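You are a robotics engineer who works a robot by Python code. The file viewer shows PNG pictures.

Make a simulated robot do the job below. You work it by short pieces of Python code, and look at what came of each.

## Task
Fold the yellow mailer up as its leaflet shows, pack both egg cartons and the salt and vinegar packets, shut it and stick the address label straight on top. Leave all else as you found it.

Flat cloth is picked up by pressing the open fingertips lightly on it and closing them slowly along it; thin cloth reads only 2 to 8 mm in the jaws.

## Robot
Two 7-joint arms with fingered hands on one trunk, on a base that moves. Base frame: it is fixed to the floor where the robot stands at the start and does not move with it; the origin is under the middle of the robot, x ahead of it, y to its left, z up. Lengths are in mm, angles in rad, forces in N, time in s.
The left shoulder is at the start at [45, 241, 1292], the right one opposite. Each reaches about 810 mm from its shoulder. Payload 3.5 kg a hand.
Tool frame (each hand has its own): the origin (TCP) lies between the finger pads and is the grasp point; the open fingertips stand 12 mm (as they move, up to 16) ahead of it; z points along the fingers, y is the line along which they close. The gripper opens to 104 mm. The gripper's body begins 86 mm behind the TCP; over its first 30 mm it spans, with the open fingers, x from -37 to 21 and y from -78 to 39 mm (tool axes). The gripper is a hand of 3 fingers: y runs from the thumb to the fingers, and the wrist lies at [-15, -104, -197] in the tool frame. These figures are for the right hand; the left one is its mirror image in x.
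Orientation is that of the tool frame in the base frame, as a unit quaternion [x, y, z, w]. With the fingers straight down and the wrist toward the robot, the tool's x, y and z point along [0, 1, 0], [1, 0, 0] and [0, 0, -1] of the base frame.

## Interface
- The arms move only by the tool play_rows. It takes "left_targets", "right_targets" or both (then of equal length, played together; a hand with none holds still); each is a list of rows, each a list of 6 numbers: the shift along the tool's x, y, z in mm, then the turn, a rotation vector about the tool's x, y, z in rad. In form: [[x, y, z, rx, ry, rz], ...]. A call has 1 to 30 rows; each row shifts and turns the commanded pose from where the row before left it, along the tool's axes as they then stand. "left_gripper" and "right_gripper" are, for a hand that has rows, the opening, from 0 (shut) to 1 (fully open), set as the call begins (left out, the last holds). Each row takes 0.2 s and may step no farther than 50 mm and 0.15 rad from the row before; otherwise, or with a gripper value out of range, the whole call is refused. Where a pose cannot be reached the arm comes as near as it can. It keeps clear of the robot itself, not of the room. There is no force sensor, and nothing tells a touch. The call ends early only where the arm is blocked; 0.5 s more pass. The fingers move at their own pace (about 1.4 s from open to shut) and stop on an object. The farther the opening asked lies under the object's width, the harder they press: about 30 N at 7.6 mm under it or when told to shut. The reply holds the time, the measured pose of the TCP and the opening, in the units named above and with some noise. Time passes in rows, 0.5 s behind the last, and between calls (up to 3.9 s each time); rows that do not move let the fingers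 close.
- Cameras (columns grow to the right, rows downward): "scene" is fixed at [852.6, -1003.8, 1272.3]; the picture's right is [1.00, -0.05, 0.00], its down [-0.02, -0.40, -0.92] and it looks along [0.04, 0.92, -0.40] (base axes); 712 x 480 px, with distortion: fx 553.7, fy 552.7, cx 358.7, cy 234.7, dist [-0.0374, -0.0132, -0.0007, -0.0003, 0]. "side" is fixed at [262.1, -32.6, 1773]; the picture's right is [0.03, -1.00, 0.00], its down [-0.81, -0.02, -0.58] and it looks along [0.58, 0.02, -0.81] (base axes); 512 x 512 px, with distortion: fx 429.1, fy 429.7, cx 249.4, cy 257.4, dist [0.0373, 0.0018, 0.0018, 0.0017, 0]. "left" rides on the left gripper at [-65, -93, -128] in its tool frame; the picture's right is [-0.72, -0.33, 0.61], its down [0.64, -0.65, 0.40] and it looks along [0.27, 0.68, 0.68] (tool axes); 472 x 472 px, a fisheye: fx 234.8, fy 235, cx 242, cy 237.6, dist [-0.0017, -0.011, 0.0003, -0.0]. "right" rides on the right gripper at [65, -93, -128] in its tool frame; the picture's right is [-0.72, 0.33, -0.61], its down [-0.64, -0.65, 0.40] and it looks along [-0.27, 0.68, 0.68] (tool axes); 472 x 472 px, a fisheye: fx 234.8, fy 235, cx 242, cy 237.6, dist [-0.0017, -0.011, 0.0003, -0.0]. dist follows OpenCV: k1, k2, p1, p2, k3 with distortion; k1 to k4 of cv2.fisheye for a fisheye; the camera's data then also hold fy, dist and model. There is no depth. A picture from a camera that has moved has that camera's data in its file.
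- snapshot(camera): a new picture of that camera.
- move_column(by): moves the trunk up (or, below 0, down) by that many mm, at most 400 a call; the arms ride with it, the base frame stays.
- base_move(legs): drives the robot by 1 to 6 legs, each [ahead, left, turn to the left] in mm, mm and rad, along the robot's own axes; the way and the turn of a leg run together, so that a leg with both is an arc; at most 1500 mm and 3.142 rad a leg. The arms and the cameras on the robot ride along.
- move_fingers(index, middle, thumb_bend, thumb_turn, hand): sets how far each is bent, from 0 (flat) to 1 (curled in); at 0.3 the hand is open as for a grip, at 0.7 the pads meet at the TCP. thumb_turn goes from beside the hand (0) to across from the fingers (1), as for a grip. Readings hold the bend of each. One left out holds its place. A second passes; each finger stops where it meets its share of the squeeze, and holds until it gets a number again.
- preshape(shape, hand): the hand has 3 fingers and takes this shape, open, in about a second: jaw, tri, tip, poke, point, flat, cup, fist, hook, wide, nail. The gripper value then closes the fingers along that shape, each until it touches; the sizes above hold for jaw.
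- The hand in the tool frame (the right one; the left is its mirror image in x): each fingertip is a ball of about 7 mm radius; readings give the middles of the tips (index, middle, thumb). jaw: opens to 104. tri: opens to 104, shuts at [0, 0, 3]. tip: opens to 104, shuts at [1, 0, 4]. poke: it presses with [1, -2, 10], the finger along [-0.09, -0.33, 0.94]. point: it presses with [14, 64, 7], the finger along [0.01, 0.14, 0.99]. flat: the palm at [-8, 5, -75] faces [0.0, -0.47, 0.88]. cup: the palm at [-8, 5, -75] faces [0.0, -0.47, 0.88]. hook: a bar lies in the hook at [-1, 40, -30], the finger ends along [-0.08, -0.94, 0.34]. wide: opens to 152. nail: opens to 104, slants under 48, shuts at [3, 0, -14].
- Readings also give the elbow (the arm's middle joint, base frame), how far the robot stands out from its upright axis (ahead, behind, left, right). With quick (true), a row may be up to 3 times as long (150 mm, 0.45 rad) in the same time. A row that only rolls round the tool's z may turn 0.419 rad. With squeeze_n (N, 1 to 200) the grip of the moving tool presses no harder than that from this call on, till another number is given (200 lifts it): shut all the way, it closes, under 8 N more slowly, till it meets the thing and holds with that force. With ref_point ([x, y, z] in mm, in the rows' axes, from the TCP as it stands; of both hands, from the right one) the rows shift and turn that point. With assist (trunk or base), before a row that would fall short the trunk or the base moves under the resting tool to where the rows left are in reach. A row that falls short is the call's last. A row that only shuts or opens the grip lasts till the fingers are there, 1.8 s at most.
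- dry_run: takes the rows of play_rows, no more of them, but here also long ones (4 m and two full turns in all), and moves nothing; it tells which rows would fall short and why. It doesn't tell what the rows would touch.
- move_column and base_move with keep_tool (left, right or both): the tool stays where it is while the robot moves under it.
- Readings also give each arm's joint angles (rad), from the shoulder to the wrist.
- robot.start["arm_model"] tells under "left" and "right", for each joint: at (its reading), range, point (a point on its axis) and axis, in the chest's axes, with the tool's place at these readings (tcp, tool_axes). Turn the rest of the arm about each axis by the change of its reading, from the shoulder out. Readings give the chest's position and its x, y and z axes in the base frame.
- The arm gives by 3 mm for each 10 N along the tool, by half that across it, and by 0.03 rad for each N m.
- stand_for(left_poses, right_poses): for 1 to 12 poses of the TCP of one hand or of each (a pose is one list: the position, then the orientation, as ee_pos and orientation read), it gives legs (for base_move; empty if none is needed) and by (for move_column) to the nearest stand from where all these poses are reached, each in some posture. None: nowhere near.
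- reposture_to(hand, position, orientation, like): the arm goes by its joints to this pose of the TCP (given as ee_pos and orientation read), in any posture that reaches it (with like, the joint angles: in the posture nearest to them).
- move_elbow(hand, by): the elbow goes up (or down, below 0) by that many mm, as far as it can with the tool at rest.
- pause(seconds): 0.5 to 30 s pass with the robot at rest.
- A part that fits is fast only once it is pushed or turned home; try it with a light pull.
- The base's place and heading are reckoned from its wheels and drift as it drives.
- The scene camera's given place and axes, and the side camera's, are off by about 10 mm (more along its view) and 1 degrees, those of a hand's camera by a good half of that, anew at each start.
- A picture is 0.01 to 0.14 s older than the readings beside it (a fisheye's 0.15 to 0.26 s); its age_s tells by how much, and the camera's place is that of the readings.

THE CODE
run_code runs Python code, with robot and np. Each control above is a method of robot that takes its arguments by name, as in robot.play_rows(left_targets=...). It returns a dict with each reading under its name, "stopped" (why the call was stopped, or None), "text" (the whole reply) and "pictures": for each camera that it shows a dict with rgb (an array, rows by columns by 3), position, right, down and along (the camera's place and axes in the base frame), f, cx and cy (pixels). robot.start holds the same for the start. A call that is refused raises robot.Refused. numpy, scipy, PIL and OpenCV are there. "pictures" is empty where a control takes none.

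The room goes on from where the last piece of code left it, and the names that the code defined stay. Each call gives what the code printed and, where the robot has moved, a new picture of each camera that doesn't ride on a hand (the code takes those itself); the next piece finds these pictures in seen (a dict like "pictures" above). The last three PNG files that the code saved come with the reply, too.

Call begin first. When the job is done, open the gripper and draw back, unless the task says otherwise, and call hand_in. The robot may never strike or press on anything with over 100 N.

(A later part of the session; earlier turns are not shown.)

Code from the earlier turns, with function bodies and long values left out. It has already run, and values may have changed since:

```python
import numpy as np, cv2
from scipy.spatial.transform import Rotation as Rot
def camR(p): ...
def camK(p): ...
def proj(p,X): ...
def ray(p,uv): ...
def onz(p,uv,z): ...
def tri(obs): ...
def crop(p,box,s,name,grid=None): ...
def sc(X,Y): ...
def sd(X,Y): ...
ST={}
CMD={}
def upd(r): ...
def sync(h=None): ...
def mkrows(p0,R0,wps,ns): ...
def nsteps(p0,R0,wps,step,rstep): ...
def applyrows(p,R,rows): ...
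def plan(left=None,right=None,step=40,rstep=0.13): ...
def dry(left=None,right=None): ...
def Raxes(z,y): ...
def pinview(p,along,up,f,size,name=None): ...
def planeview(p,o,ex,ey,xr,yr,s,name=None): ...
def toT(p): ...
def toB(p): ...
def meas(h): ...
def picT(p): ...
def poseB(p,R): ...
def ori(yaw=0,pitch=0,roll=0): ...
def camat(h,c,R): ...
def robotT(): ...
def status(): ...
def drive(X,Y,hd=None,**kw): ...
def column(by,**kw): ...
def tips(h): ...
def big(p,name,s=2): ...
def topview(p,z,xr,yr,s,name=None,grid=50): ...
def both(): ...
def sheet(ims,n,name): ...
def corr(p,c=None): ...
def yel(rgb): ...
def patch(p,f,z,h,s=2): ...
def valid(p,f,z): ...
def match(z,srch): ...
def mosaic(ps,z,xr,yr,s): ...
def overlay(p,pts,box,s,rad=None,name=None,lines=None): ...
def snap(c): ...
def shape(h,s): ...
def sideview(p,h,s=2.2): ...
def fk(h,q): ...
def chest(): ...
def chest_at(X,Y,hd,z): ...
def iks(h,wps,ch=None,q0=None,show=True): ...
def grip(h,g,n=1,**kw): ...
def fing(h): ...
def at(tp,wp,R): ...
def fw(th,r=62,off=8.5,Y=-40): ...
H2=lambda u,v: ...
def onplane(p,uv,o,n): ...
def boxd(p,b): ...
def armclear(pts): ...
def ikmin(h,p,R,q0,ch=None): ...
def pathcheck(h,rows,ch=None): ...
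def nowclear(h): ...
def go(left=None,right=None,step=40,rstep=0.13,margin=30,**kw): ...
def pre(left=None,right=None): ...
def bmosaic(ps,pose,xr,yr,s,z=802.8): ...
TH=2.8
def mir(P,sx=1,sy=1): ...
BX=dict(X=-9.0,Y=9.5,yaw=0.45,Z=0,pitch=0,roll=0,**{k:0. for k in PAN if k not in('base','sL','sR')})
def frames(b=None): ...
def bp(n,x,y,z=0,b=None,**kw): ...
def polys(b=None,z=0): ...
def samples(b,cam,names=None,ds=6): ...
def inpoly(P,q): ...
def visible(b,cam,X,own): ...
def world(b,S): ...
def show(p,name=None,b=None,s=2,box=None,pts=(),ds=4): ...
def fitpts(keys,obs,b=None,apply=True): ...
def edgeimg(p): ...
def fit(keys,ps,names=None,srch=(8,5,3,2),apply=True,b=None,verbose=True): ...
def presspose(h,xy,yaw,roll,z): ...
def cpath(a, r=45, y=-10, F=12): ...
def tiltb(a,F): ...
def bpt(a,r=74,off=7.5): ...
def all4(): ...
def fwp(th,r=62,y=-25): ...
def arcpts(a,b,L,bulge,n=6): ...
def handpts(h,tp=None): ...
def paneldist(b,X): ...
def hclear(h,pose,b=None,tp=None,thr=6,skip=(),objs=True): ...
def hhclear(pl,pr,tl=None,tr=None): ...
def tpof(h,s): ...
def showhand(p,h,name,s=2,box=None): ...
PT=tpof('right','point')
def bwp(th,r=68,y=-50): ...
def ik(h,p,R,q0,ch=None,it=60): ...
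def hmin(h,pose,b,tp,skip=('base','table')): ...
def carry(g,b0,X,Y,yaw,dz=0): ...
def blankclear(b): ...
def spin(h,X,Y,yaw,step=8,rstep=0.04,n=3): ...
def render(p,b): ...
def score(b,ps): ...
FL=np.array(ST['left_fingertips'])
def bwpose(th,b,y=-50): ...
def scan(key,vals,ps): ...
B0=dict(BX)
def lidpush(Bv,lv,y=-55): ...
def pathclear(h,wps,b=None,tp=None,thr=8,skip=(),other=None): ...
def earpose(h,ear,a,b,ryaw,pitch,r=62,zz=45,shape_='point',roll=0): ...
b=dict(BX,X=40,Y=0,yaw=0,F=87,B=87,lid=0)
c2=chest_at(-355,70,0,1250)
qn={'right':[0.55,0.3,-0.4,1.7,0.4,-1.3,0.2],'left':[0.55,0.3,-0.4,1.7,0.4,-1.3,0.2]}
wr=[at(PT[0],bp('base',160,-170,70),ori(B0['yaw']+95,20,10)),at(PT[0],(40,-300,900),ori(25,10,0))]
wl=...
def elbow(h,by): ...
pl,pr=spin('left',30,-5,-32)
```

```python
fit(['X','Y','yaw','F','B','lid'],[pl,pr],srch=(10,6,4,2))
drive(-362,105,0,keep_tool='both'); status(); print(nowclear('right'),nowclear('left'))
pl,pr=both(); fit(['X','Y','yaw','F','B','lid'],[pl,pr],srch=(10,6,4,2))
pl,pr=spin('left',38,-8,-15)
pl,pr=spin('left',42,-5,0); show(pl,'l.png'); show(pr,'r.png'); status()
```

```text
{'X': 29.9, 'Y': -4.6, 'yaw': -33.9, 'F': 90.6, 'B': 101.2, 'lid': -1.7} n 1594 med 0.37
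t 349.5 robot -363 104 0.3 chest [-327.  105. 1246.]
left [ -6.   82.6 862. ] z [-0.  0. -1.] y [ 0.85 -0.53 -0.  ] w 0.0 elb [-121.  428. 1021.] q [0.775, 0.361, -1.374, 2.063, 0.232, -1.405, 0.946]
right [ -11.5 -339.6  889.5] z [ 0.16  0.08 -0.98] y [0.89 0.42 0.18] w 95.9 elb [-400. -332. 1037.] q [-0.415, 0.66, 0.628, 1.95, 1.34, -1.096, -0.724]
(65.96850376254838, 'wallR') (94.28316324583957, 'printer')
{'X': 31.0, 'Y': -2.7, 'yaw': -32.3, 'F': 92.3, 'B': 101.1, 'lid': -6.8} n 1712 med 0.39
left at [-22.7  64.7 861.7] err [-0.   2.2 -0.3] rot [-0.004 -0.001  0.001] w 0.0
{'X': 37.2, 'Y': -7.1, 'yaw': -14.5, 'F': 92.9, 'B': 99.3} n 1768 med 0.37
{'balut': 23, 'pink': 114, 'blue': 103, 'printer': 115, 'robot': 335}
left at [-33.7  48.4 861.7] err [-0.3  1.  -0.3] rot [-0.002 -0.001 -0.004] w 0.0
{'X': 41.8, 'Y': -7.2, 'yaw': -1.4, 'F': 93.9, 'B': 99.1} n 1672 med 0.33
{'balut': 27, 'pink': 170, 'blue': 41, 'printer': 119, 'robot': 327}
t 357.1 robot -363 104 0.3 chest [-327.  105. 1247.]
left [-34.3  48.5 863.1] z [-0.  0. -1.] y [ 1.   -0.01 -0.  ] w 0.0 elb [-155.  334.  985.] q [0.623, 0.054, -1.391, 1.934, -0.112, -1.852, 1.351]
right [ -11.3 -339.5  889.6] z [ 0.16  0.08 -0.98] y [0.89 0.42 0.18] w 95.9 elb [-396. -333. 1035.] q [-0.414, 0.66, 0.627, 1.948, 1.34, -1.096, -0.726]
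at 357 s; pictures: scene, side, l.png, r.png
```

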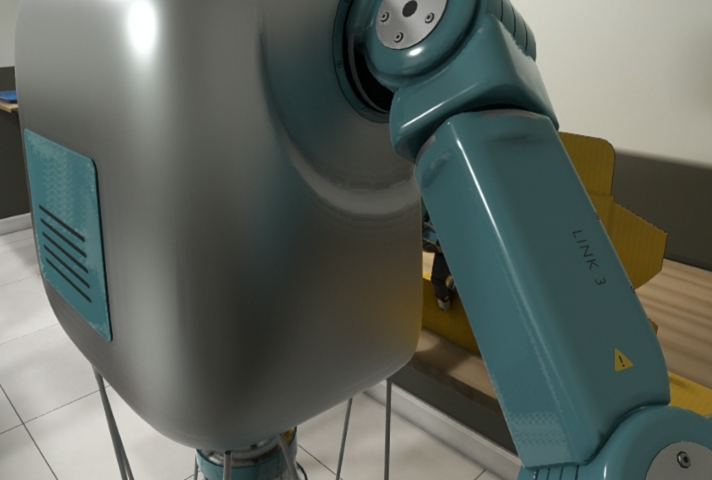

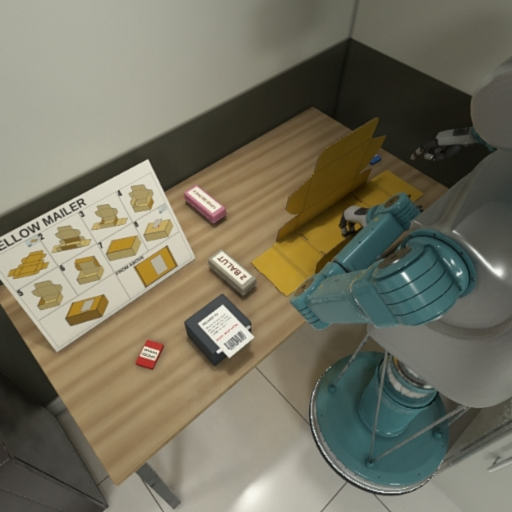

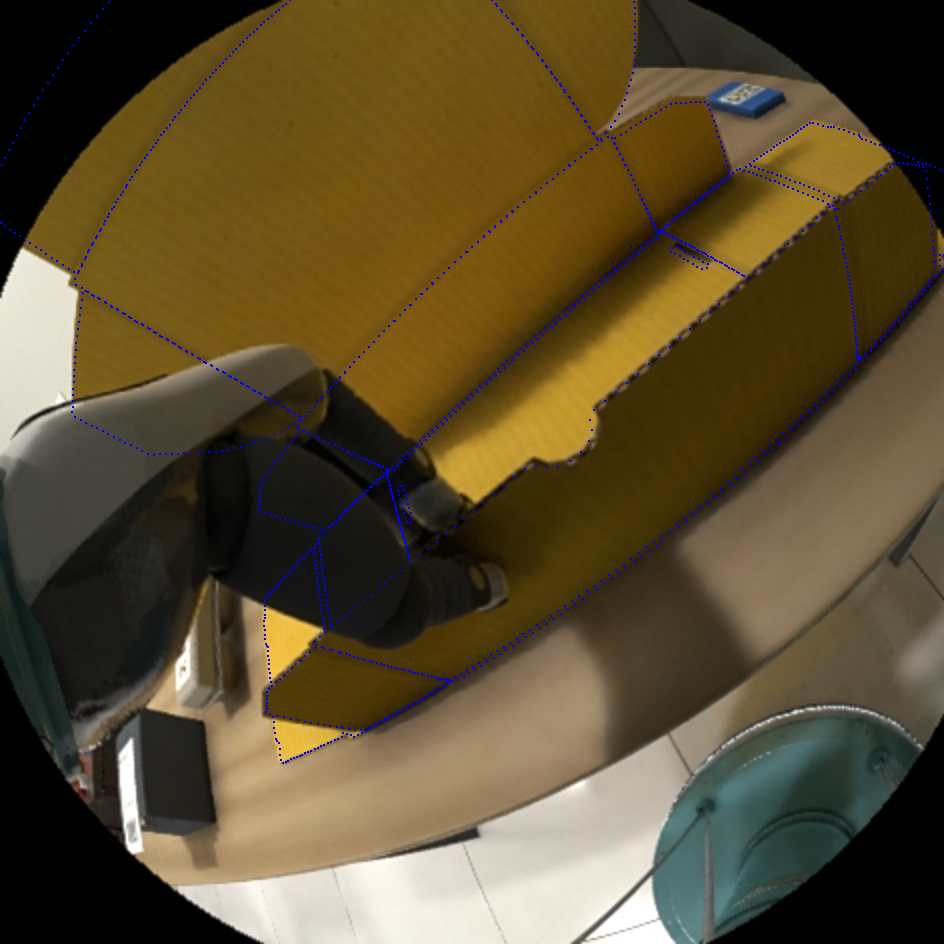

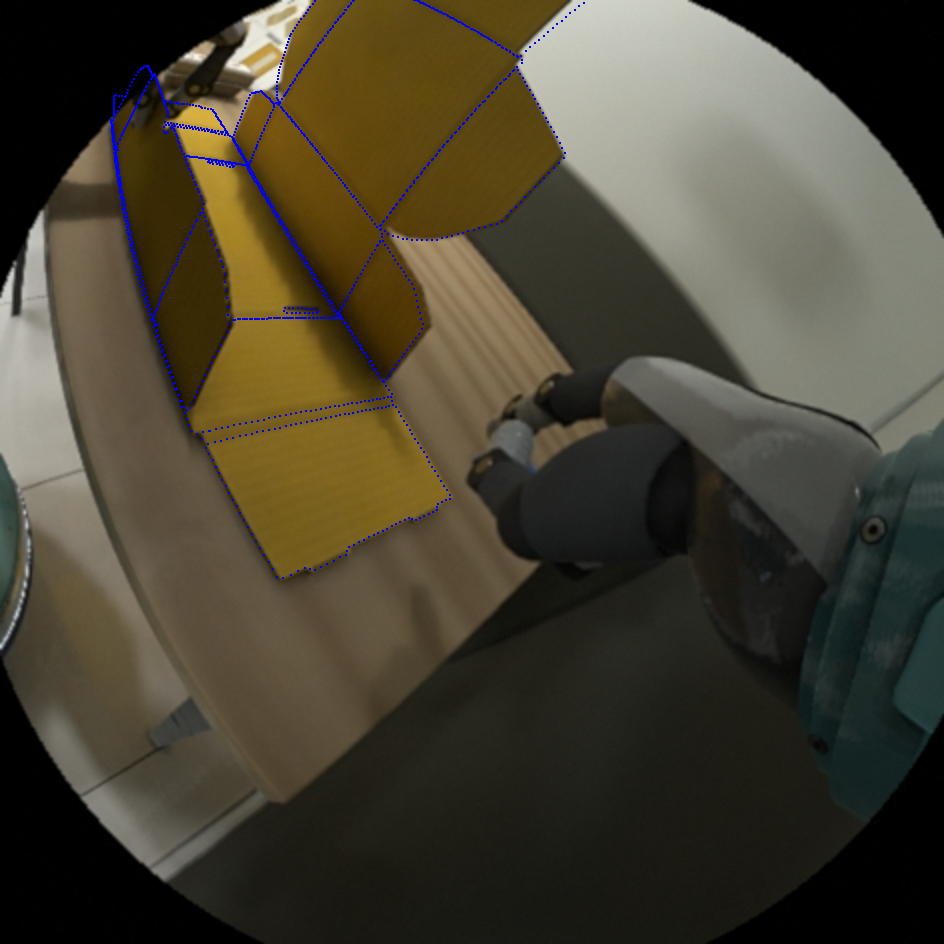

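```python
column(40,keep_tool='both')
BX['lid']=-2
B0=dict(BX)
def lidpush(Bv,lv,y=-40): return at(PT[0],bp('lid',163+110,y,7,B0,B=Bv,lid=lv),ori(B0['yaw']+45,25,0))
wr=[at(PT[0],(40,-280,950),ori(35,15,0)),at(PT[0],(30,-200,990),ori(45,25,0)),at(PT[0],(50,-60,995),ori(45,25,0))]
pathclear('right',wr,thr=20); pre(right=wr); pre(right=wr+[lidpush(66,-18)])
go(right=wr[:2],step=25); pl,pr=both(); fit(['X','Y','yaw','F','B','lid','tuck'],[pl,pr],srch=(10,6,4,2)); show(pr,'r.png'); status()
```

```text
right path: [] other hand (109, 'palm', 'index_tip')
right ((51.56628525558, 'wallR'), np.float64(6.500832777316909e-13), array([-362., -287., 1024.]), array([-0.22,  0.51,  0.17,  2.25,  1.18, -1.03, -0.63]))
every row is in reach
right ((51.56628525558, 'wallR'), np.float64(6.500832777316909e-13), array([-205., -252., 1024.]), array([ 0.37,  0.41, -0.1 ,  1.58,  1.13, -0.99, -0.78]))
every row is in reach
right at [  -2.6 -248.4  963.2] err [-1.1  1.6 -0.1] rot [ 0.     0.005 -0.001] w 95.9
{'X': 41.4, 'Y': -8.8, 'yaw': -0.8, 'F': 93.6, 'B': 96.4, 'lid': 0.3, 'tuck': -7.6} n 1858 med 0.26
t 361.0 robot -363 104 0.3 chest [-335.  105. 1283.]
left [-33.1  49.5 861.9] z [ 0.  0. -1.] y [ 1.   -0.01  0.  ] w 0.0 elb [-162.  341. 1020.] q [0.586, 0.073, -1.421, 1.824, -0.122, -1.723, 1.393]
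right [  -2.7 -248.4  963.4] z [ 0.29  0.3  -0.91] y [0.64 0.64 0.42] w 95.9 elb [-383. -321. 1055.] q [-0.335, 0.618, 0.539, 1.977, 1.634, -1.166, -1.025]
at 361 s; pictures: scene, side, r.png
```

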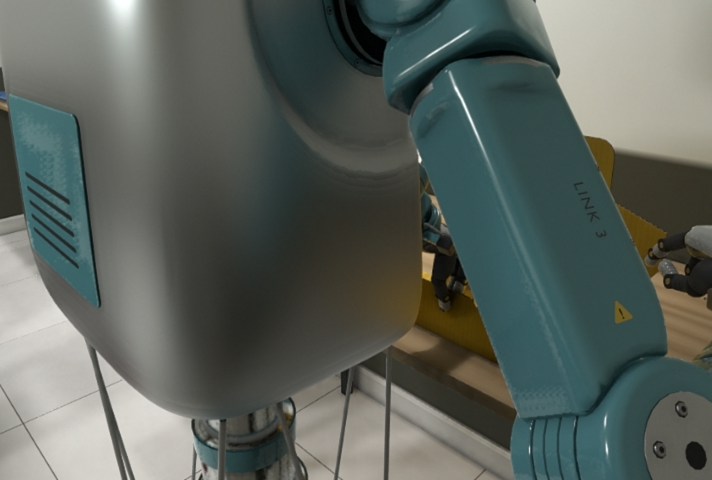

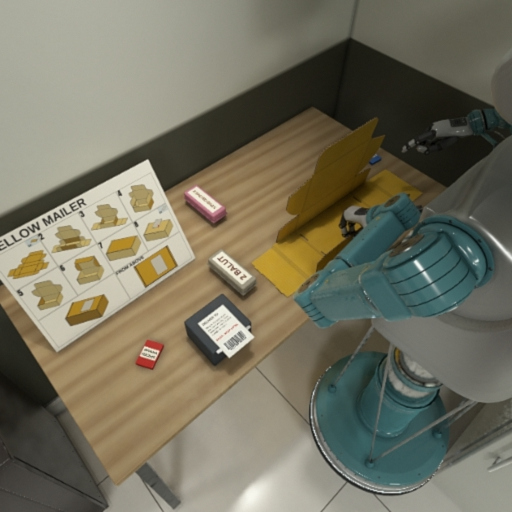

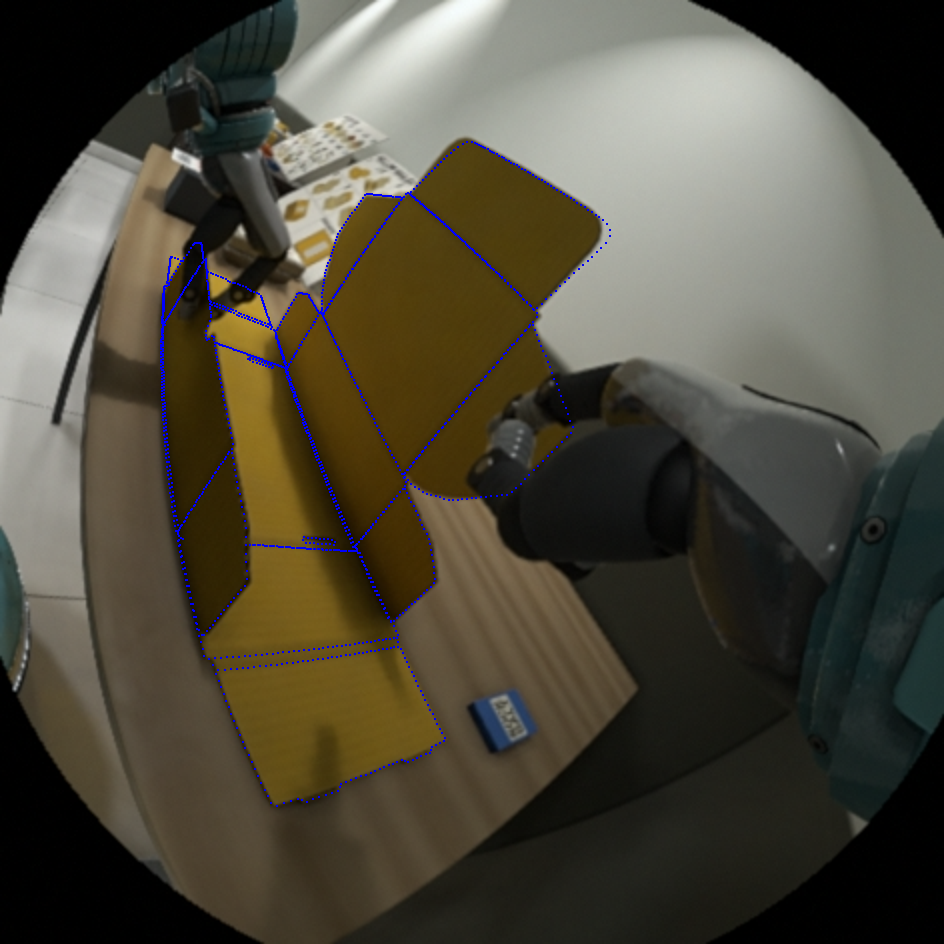

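```python
BX['tuck']=0; B0=dict(BX)
go(right=wr[2],step=25)
go(right=[lidpush(97,0),lidpush(87,-4),lidpush(77,-8),lidpush(68,-12)],step=12,check=True)
upd(robot.pause(seconds=2))
pl,pr=both(); BX.update(B=68,lid=-12); fit(['X','Y','yaw','F','B','lid'],[pl,pr],srch=(12,8,4,2)); show(pr,'a.png')
go(right=[lidpush(87,-4),lidpush(100,3),wr[2]],step=15); upd(robot.pause(seconds=2))
pl,pr=both(); BX.update(lid=0); scan('B',np.arange(76,104,3),[pl,pr]); fit(['X','Y','yaw','F','B','lid'],[pl,pr],srch=(6,4,2)); show(pr,'r.png');
```

```text
right at [  17.5 -109.3  968.7] err [-1.1  0.7  0.4] rot [-0.002  0.006 -0.005] w 95.9
right at [ 171.4 -100.2  949.1] err [-2.3  0.4  0.7] rot [-0.006  0.     0.003] w 0.4
{'X': 42.4, 'Y': -7.6, 'yaw': 0.3, 'F': 93.9, 'B': 64.4, 'lid': -4.5} n 1565 med 0.29
right at [  16.6 -110.4  968.1] err [-1.9 -0.4 -0.2] rot [-0.003 -0.002 -0.003] w 95.9
{'X': 42.5, 'Y': -6.9, 'yaw': 0.5, 'F': 93.8, 'B': 71.8, 'lid': -6.2} n 1829 med 0.31
at 375 s; pictures: scene, side, a.png, r.png
```

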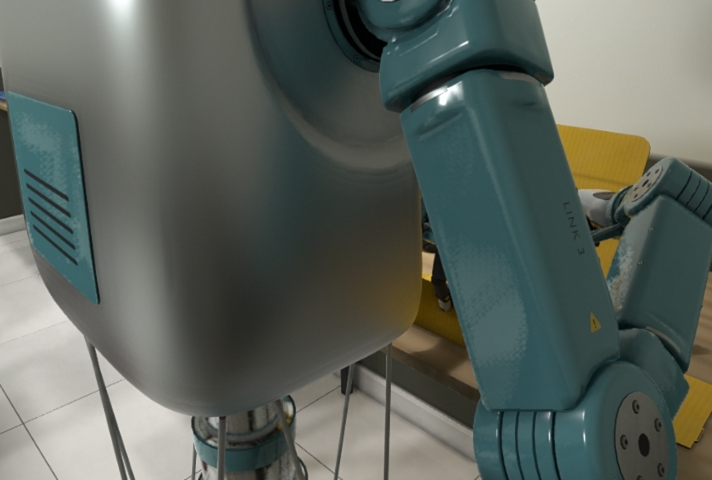

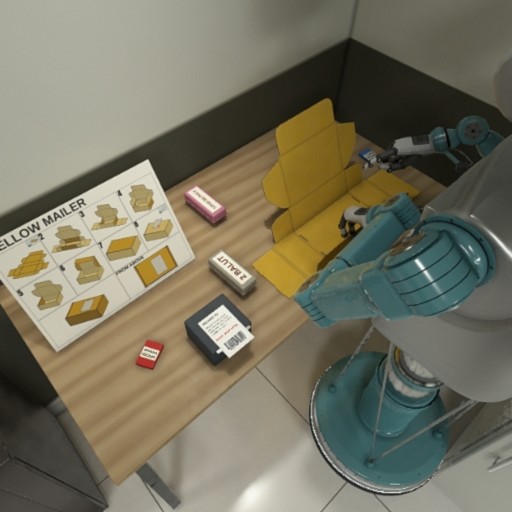

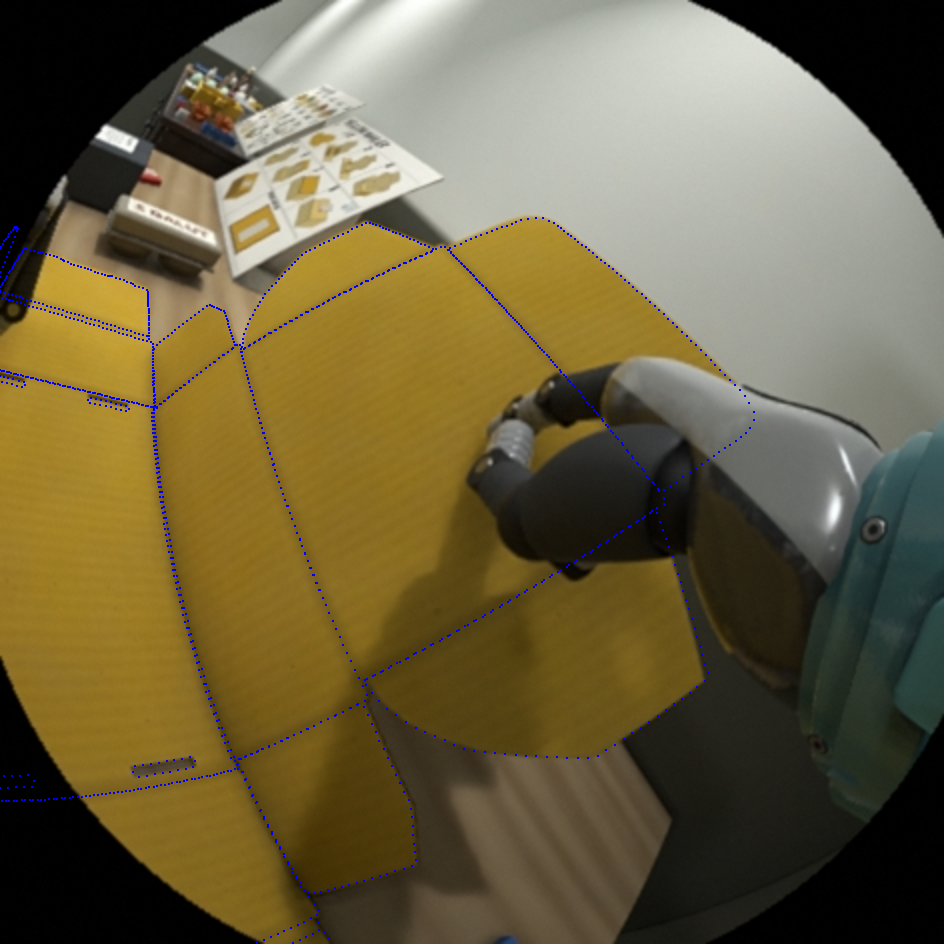

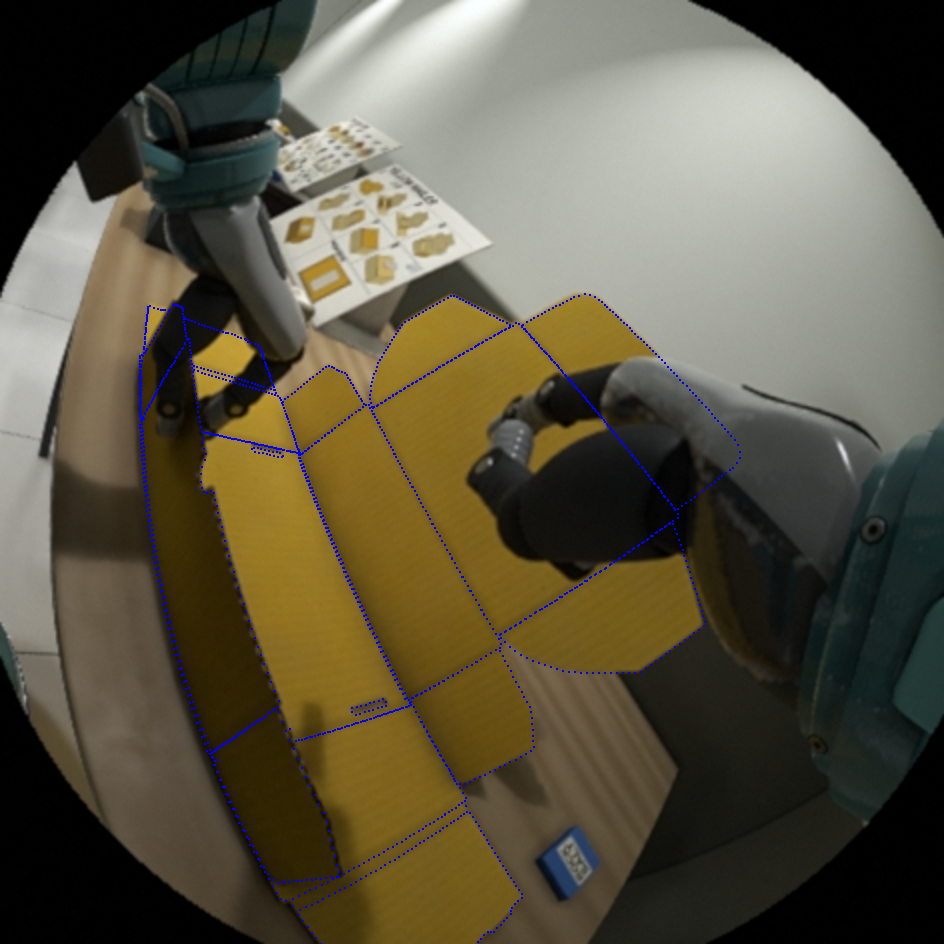

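```python
grip('left',0.4,4); p_,R_=CMD['left']; go(left=(p_+[0,0,60],R_),step=20)
go(left=(bp('base',-5,15,130),ori(-85,0)),right=at(PT[0],(60,-230,980),ori(55,15,0)),lg=1.0,check=True); upd(robot.pause(seconds=1)); fing('left')
pl,pr=both(); fit(['X','Y','yaw','F','B','lid'],[pl,pr],srch=(6,4,2))
def hold(h,x,y,ryaw,depth=4.5,roll=0):
    c=bp('base',x,y,0); s=1
    P_=presspose(h,c[:2],BX['yaw']+ryaw,roll,809.8+15)
    t=hclear(h,presspose(h,c[:2],BX['yaw']+ryaw,roll,809.8),thr=5,skip=('base','table'))
    if t: print('hold:',t)
    go(**{h:P_},step=25,check=True,quiet=True)
    p_,R_=presspose(h,c[:2],BX['yaw']+ryaw,roll,809.8-depth)
    go(**{h:(p_,R_*Rot.from_rotvec([0.004*depth,0,0]))},step=6); print(tips(h).round(1))
hold('left',-5,15,-88)
B0=dict(BX)
E=[earpose('right','eBR',a,B0,75,10) for a in (-15,0,20,45,70,90,110,125)]
app=[at(PT[0],bp('eBR',79+60,-240,-25),ori(75,10)),E[0]]
pathclear('right',app,thr=12)
for q,a in zip(E[1:],(0,20,45,70,90,110,125)): print(a,hclear('right',q,dict(B0,eBR=a),thr=4),hhclear(CMD['left'],q))
pre(right=app); pre(right=app+E)
```

```text
left at [-33.9  49.7 923.1] err [-0.9  0.1  1.5] rot [-0.002 -0.001  0.   ] w 39.8
left at [ 37.9   6.6 932.5] err [ 0.5 -1.4 -0.3] rot [ 0.002 -0.001 -0.002] w 97.3
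right at [  33.6 -286.7  963.3] err [-2.   1.1 -0.4] rot [0.005 0.004 0.   ] w 95.9
right clearance now (55.869575987118026, 'wallR') [-310. -366. 1086.]
left jaw [0.31, 0.3, 0.34, 0.97] [[-5.8, 57.1, 3.0], [11.3, 59.2, 4.1], [0.3, -59.6, 1.2]] 97.3
{'X': 44.1, 'Y': -4.2, 'yaw': 0.5, 'F': 92.2, 'B': 71.0, 'lid': -5.1} n 1815 med 0.28
left at [ 39.4   9.7 811.8] err [ 0.4 -1.1  3.8] rot [-0.014 -0.003  0.001] w 96.7
[[ 36.1 -47.7 810. ]
 [ 52.7 -49.3 810.6]
 [ 37.   69.2 809.4]]
right path: [('index~eBR', 6.0), ('index_d~eBR', 9.0), ('thumb_tip~eBR', 11.0)] other hand (156, 'middle', 'index_tip')
0 index~eBR:-8 index_d~eBR:-6 index_tip~eBR:-2 (151, 'middle', 'index_tip')
20 index~eBR:-6 index_d~eBR:-5 index_tip~eBR:-1 (140, 'middle', 'index_tip')
45 index_d~eBR:-2 index~eBR:-2 index_tip~eBR:0 (122, 'middle', 'index_tip')
70 index_d~eBR:0 index_tip~eBR:1 index~eBR:2 (98, 'middle', 'index_tip')
90 index_tip~eBR:2 index_d~eBR:2 (77, 'middle', 'index_tip')
110 index_tip~eBR:2 index_d~eBR:3 (58, 'middle', 'index_tip')
125 index_tip~eBR:2 (46, 'middle', 'index_tip')
right ((39.07873885046121, 'wallR'), np.float64(198.89137082575002), array([ -86., -262., 1137.]), array([ 0.97,  0.47, -0.32,  0.42,  1.41, -1.41, -1.98]))
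right hand would fall short: row 1, 2 (row 1: the arm is stretched; short by 28.0 mm and 0.052 rad; the last pose is in reach with the trunk moved by -100.0 mm; with assist the robot looks for a place from which the rows are in reach)
right ((39.07873885046121, 'wallR'), np.float64(198.89137082575002), array([-215., -299., 1053.]), array([ 0.37,  0.6 , -0.24,  1.36,  1.43, -1.33, -1.35]))
right hand would fall short: row 1, 2, 3 (row 1: the arm is stretched; short by 28.0 mm and 0.052 rad; another posture of the arm reaches the last pose; with assist the robot looks for a place from which the rows are in reach)
at 392 s; pictures: scene, side
```

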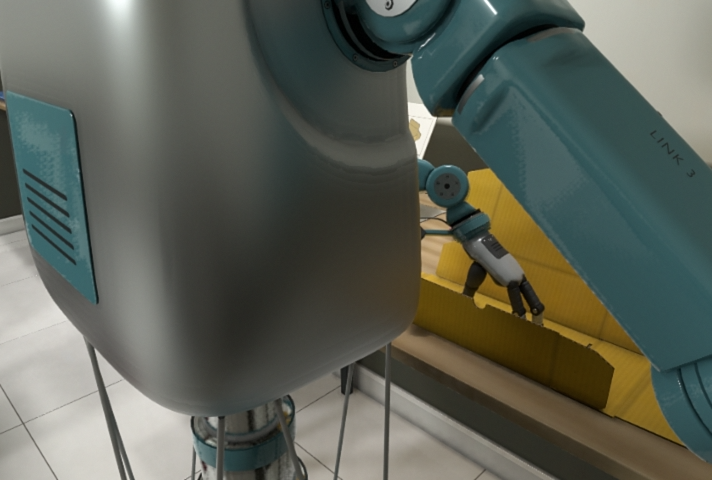

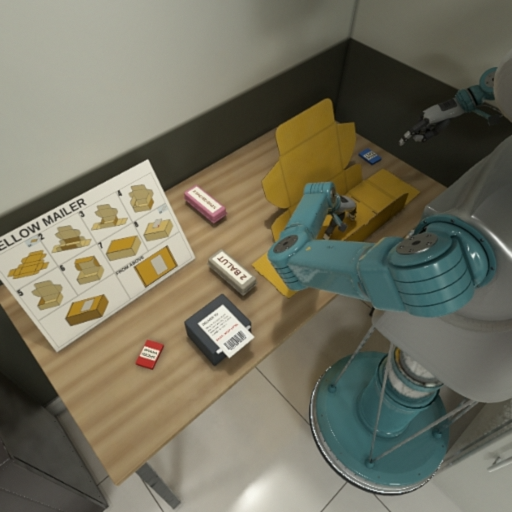

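```python
for ry,pt in ((55,10),(45,15),(35,10)):
    E=[earpose('right','eBR',a,B0,ry,pt,r=64,zz=48) for a in (-22,0,20,45,70,90,110,125)]
    app=[at(PT[0],bp('eBR',79+65,-225,-20),ori(ry,pt)),E[0]]
    print(ry,pt); pathclear('right',app,thr=12)
    print([hclear('right',q,dict(B0,eBR=a),thr=2) for q,a in zip(E[1:],(0,20,45,70,90,110,125))])
    pre(right=app+E)
```

```text
55 10
right path: [('thumb_tip~eBR', 3.0), ('index~eBR', 10.0), ('index_d~eBR', 12.0)] other hand (159, 'middle', 'index_tip')
['index_d~eBR:-7 index~eBR:-5 index_tip~eBR:-2', 'index_d~eBR:-6 index~eBR:-4 index_tip~eBR:-2', 'index_d~eBR:-4 index~eBR:-2 index_tip~eBR:-1', 'index_d~eBR:-1 index_tip~eBR:0', 'index_tip~eBR:1 index_d~eBR:2', 'index_tip~eBR:2', 'index_tip~eBR:2']
right ((58.304828568966684, 'wallR'), np.float64(6.046392119397339e-13), array([-282., -307., 1039.]), array([ 0.09,  0.62, -0.12,  1.7 ,  1.25, -1.07, -0.94]))
every row is in reach
45 15
right path: [('thumb_tip~eBR', -1.0), ('index~eBR', 6.0), ('thumb_d~eBR', 10.0), ('index_d~eBR', 11.0)] other hand (159, 'middle', 'index_tip')
['index_d~eBR:-8 index~eBR:-5 index_tip~eBR:-2', 'index_d~eBR:-7 index~eBR:-5 index_tip~eBR:-2', 'index_d~eBR:-4 index~eBR:-2 index_tip~eBR:-1', 'index_d~eBR:-1 index_tip~eBR:-0', 'index_tip~eBR:1 index_d~eBR:2', 'index_tip~eBR:1', 'index_tip~eBR:2']
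right ((59.5918096266667, 'wallR'), np.float64(5.219109439976135e-13), array([-323., -288., 1025.]), array([-0.06,  0.54, -0.02,  1.79,  1.17, -0.93, -0.87]))
every row is in reach
35 10
right path: [('thumb_tip~eBR', -2.0), ('index~eBR', 6.0), ('thumb_d~eBR', 8.0), ('index_d~eBR', 11.0)] other hand (157, 'middle', 'thumb_tip')
['index_d~eBR:-8 index~eBR:-5 index_tip~eBR:-2', 'index_d~eBR:-7 index~eBR:-5 index_tip~eBR:-2', 'index_d~eBR:-5 index~eBR:-3 index_tip~eBR:-1', 'index_d~eBR:-2 index_tip~eBR:-1 index~eBR:1', 'index_tip~eBR:0 index_d~eBR:1', 'index_tip~eBR:1', 'index_tip~eBR:1']
right ((66.30805400320145, 'wallR'), np.float64(5.115551812694537e-13), array([-337., -279., 1021.]), array([-0.11,  0.5 , -0.04,  1.94,  0.85, -0.95, -0.5 ]))
every row is in reach
at 392 s; pictures: scene, side
```

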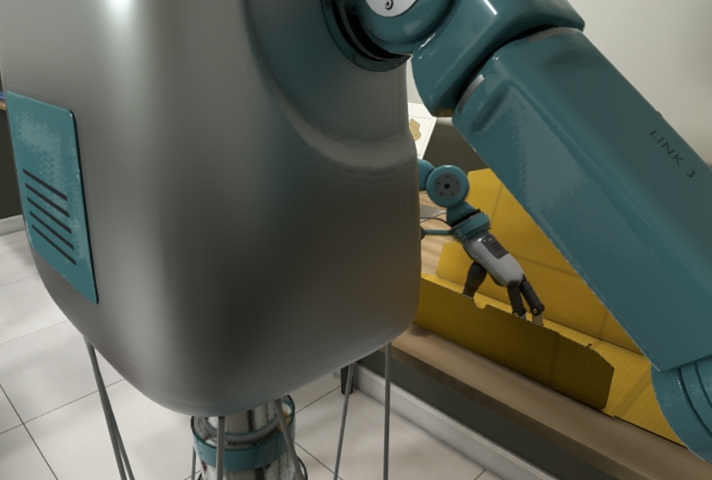

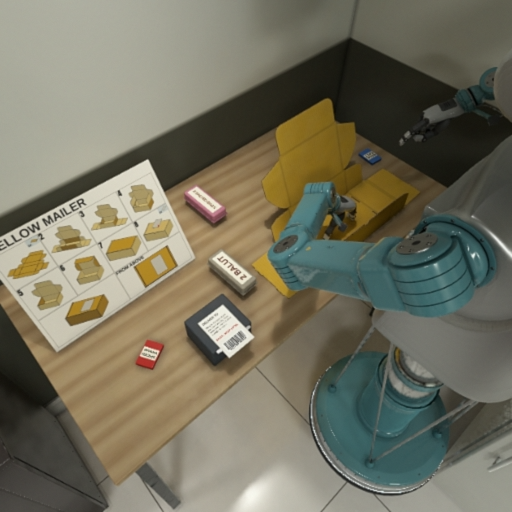

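```python
ep=lambda a,b=None: earpose('right','eBR',a,b or B0,55,10,r=62,zz=45)
app=[at(PT[0],bp('eBR',79+110,-240,-5),ori(55,10)),at(PT[0],bp('eBR',79+50,-235,-32),ori(55,10)),ep(-22)]
pathclear('right',app,thr=12)
go(right=app,step=20,check=True)
pl,pr=both(); show(pr,'a.png',pts=tips('right')[:1])
go(right=[ep(a) for a in (-10,0,15,30,45,60,70)],step=8)
pl,pr=both(); scan('B',np.arange(70,96,3),[pl,pr]); BX['eBR']=70; fit(['X','Y','yaw','B','lid','eBR'],[pl,pr],srch=(10,6,4,2)); show(pr,'r.png'); show(pl,'l.png');
```

```text
right path: [('thumb_tip~eBR', 1.0), ('index~eBR', 7.0), ('thumb_d~eBR', 11.0)] other hand (156, 'middle', 'index_tip')
right at [ 141.7 -237.5  822.5] err [-2.3 -1.1 -0.4] rot [ 0.    -0.006 -0.004] w 95.9
right at [  60.6 -212.4  851.8] err [-1.4 -0.5  0.7] rot [-0.001 -0.005 -0.004] w 95.9
{'X': 42.0, 'Y': -5.3, 'yaw': 1.0, 'B': 91.0, 'lid': -5.5, 'eBR': 64.8} n 1499 med 0.42
at 403 s; pictures: scene, side, a.png, r.png, l.png
```

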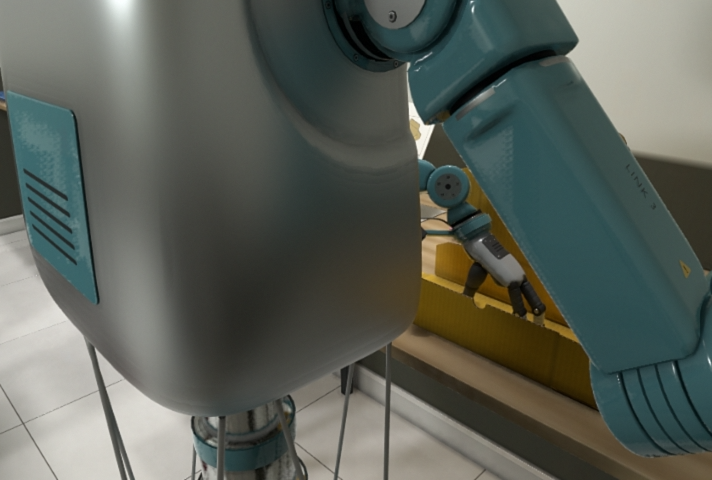

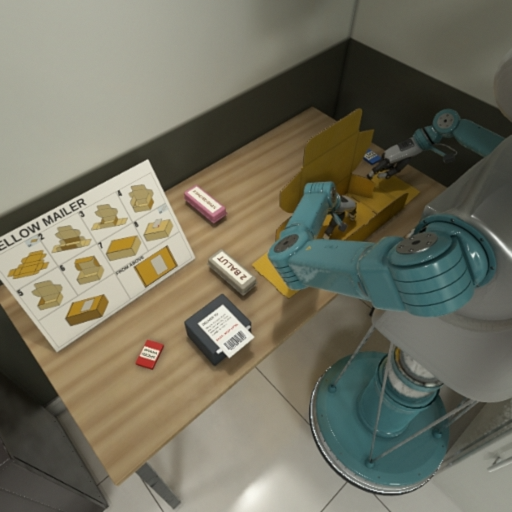

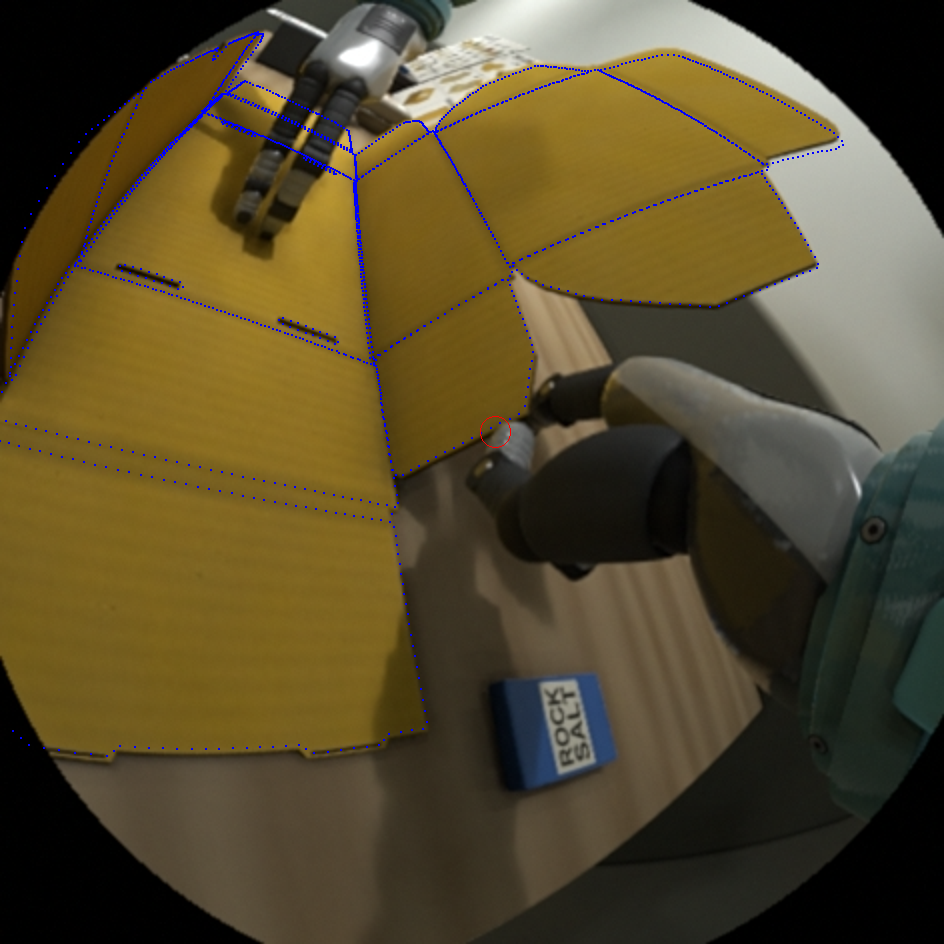

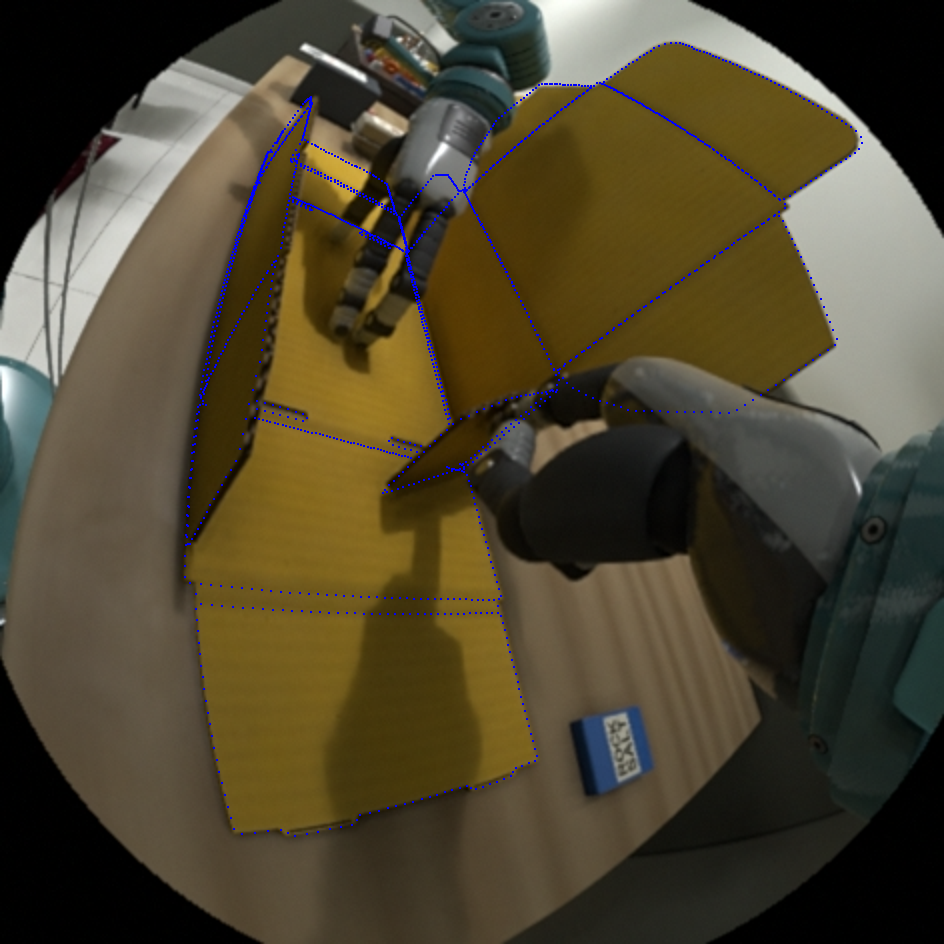

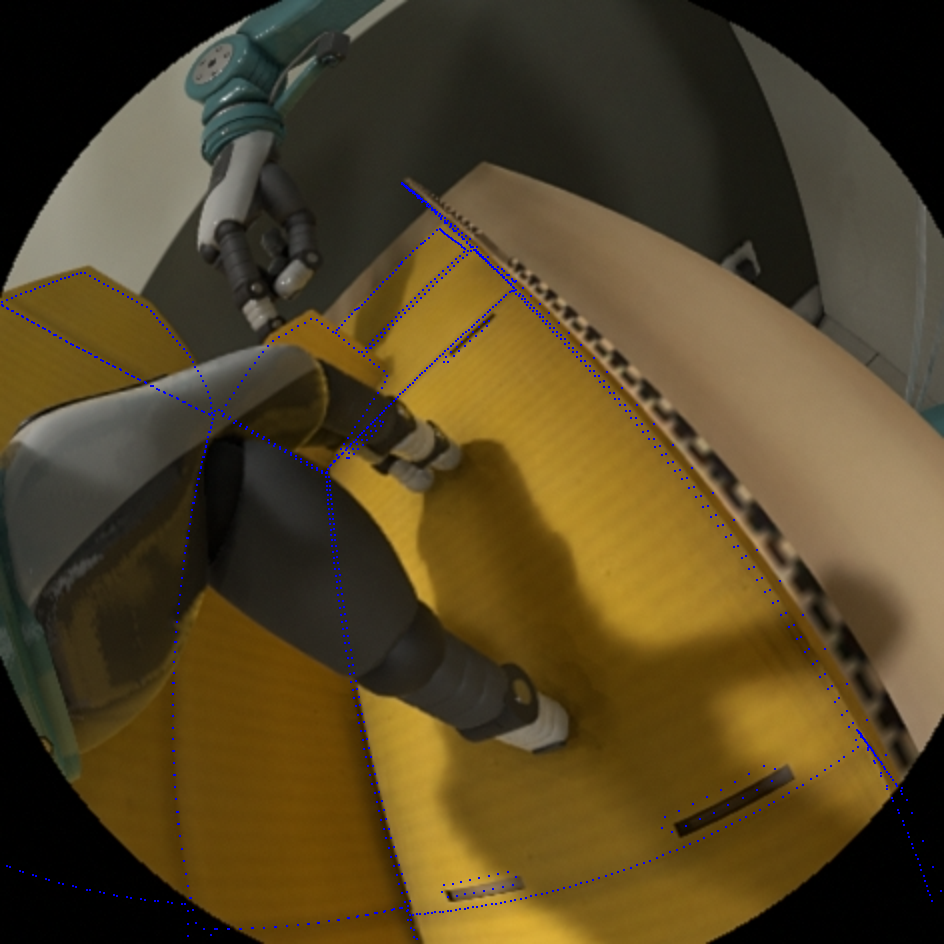

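```python
B0=dict(BX)
ep=lambda a,b=None: earpose('right','eBR',a,b or B0,55,10,r=60,zz=45)
go(right=[ep(60),ep(75),ep(90),ep(105),ep(115),ep(123)],step=8); upd(robot.pause(seconds=3))
pl,pr=both(); BX['eBR']=120; fit(['X','Y','yaw','B','eBR'],[pl,pr],srch=(10,6,4,2)); show(pr,'a.png')
go(right=[ep(105),ep(90),ep(70),ep(55)],step=8); upd(robot.pause(seconds=1))
pl,pr=both(); BX['eBR']=92; fit(['X','Y','yaw','B','eBR'],[pl,pr],srch=(14,10,6,4,2)); show(pr,'r.png'); show(pl,'l.png');
```

```text
right at [  40.4 -159.2  835.8] err [-2.5 -0.8  1.3] rot [ 0.002 -0.004 -0.   ] w 0.0
{'X': 41.5, 'Y': -6.8, 'yaw': 0.6, 'B': 84.0, 'eBR': 118.9} n 1440 med 0.33
right at [  52.8 -224.6  836.9] err [-1.8  0.5  2.2] rot [ 0.004 -0.002 -0.   ] w 96.3
{'X': 41.5, 'Y': -5.3, 'yaw': 0.7, 'B': 83.2, 'eBR': 91.8} n 1532 med 0.4
at 418 s; pictures: scene, side, a.png, r.png, l.png
```

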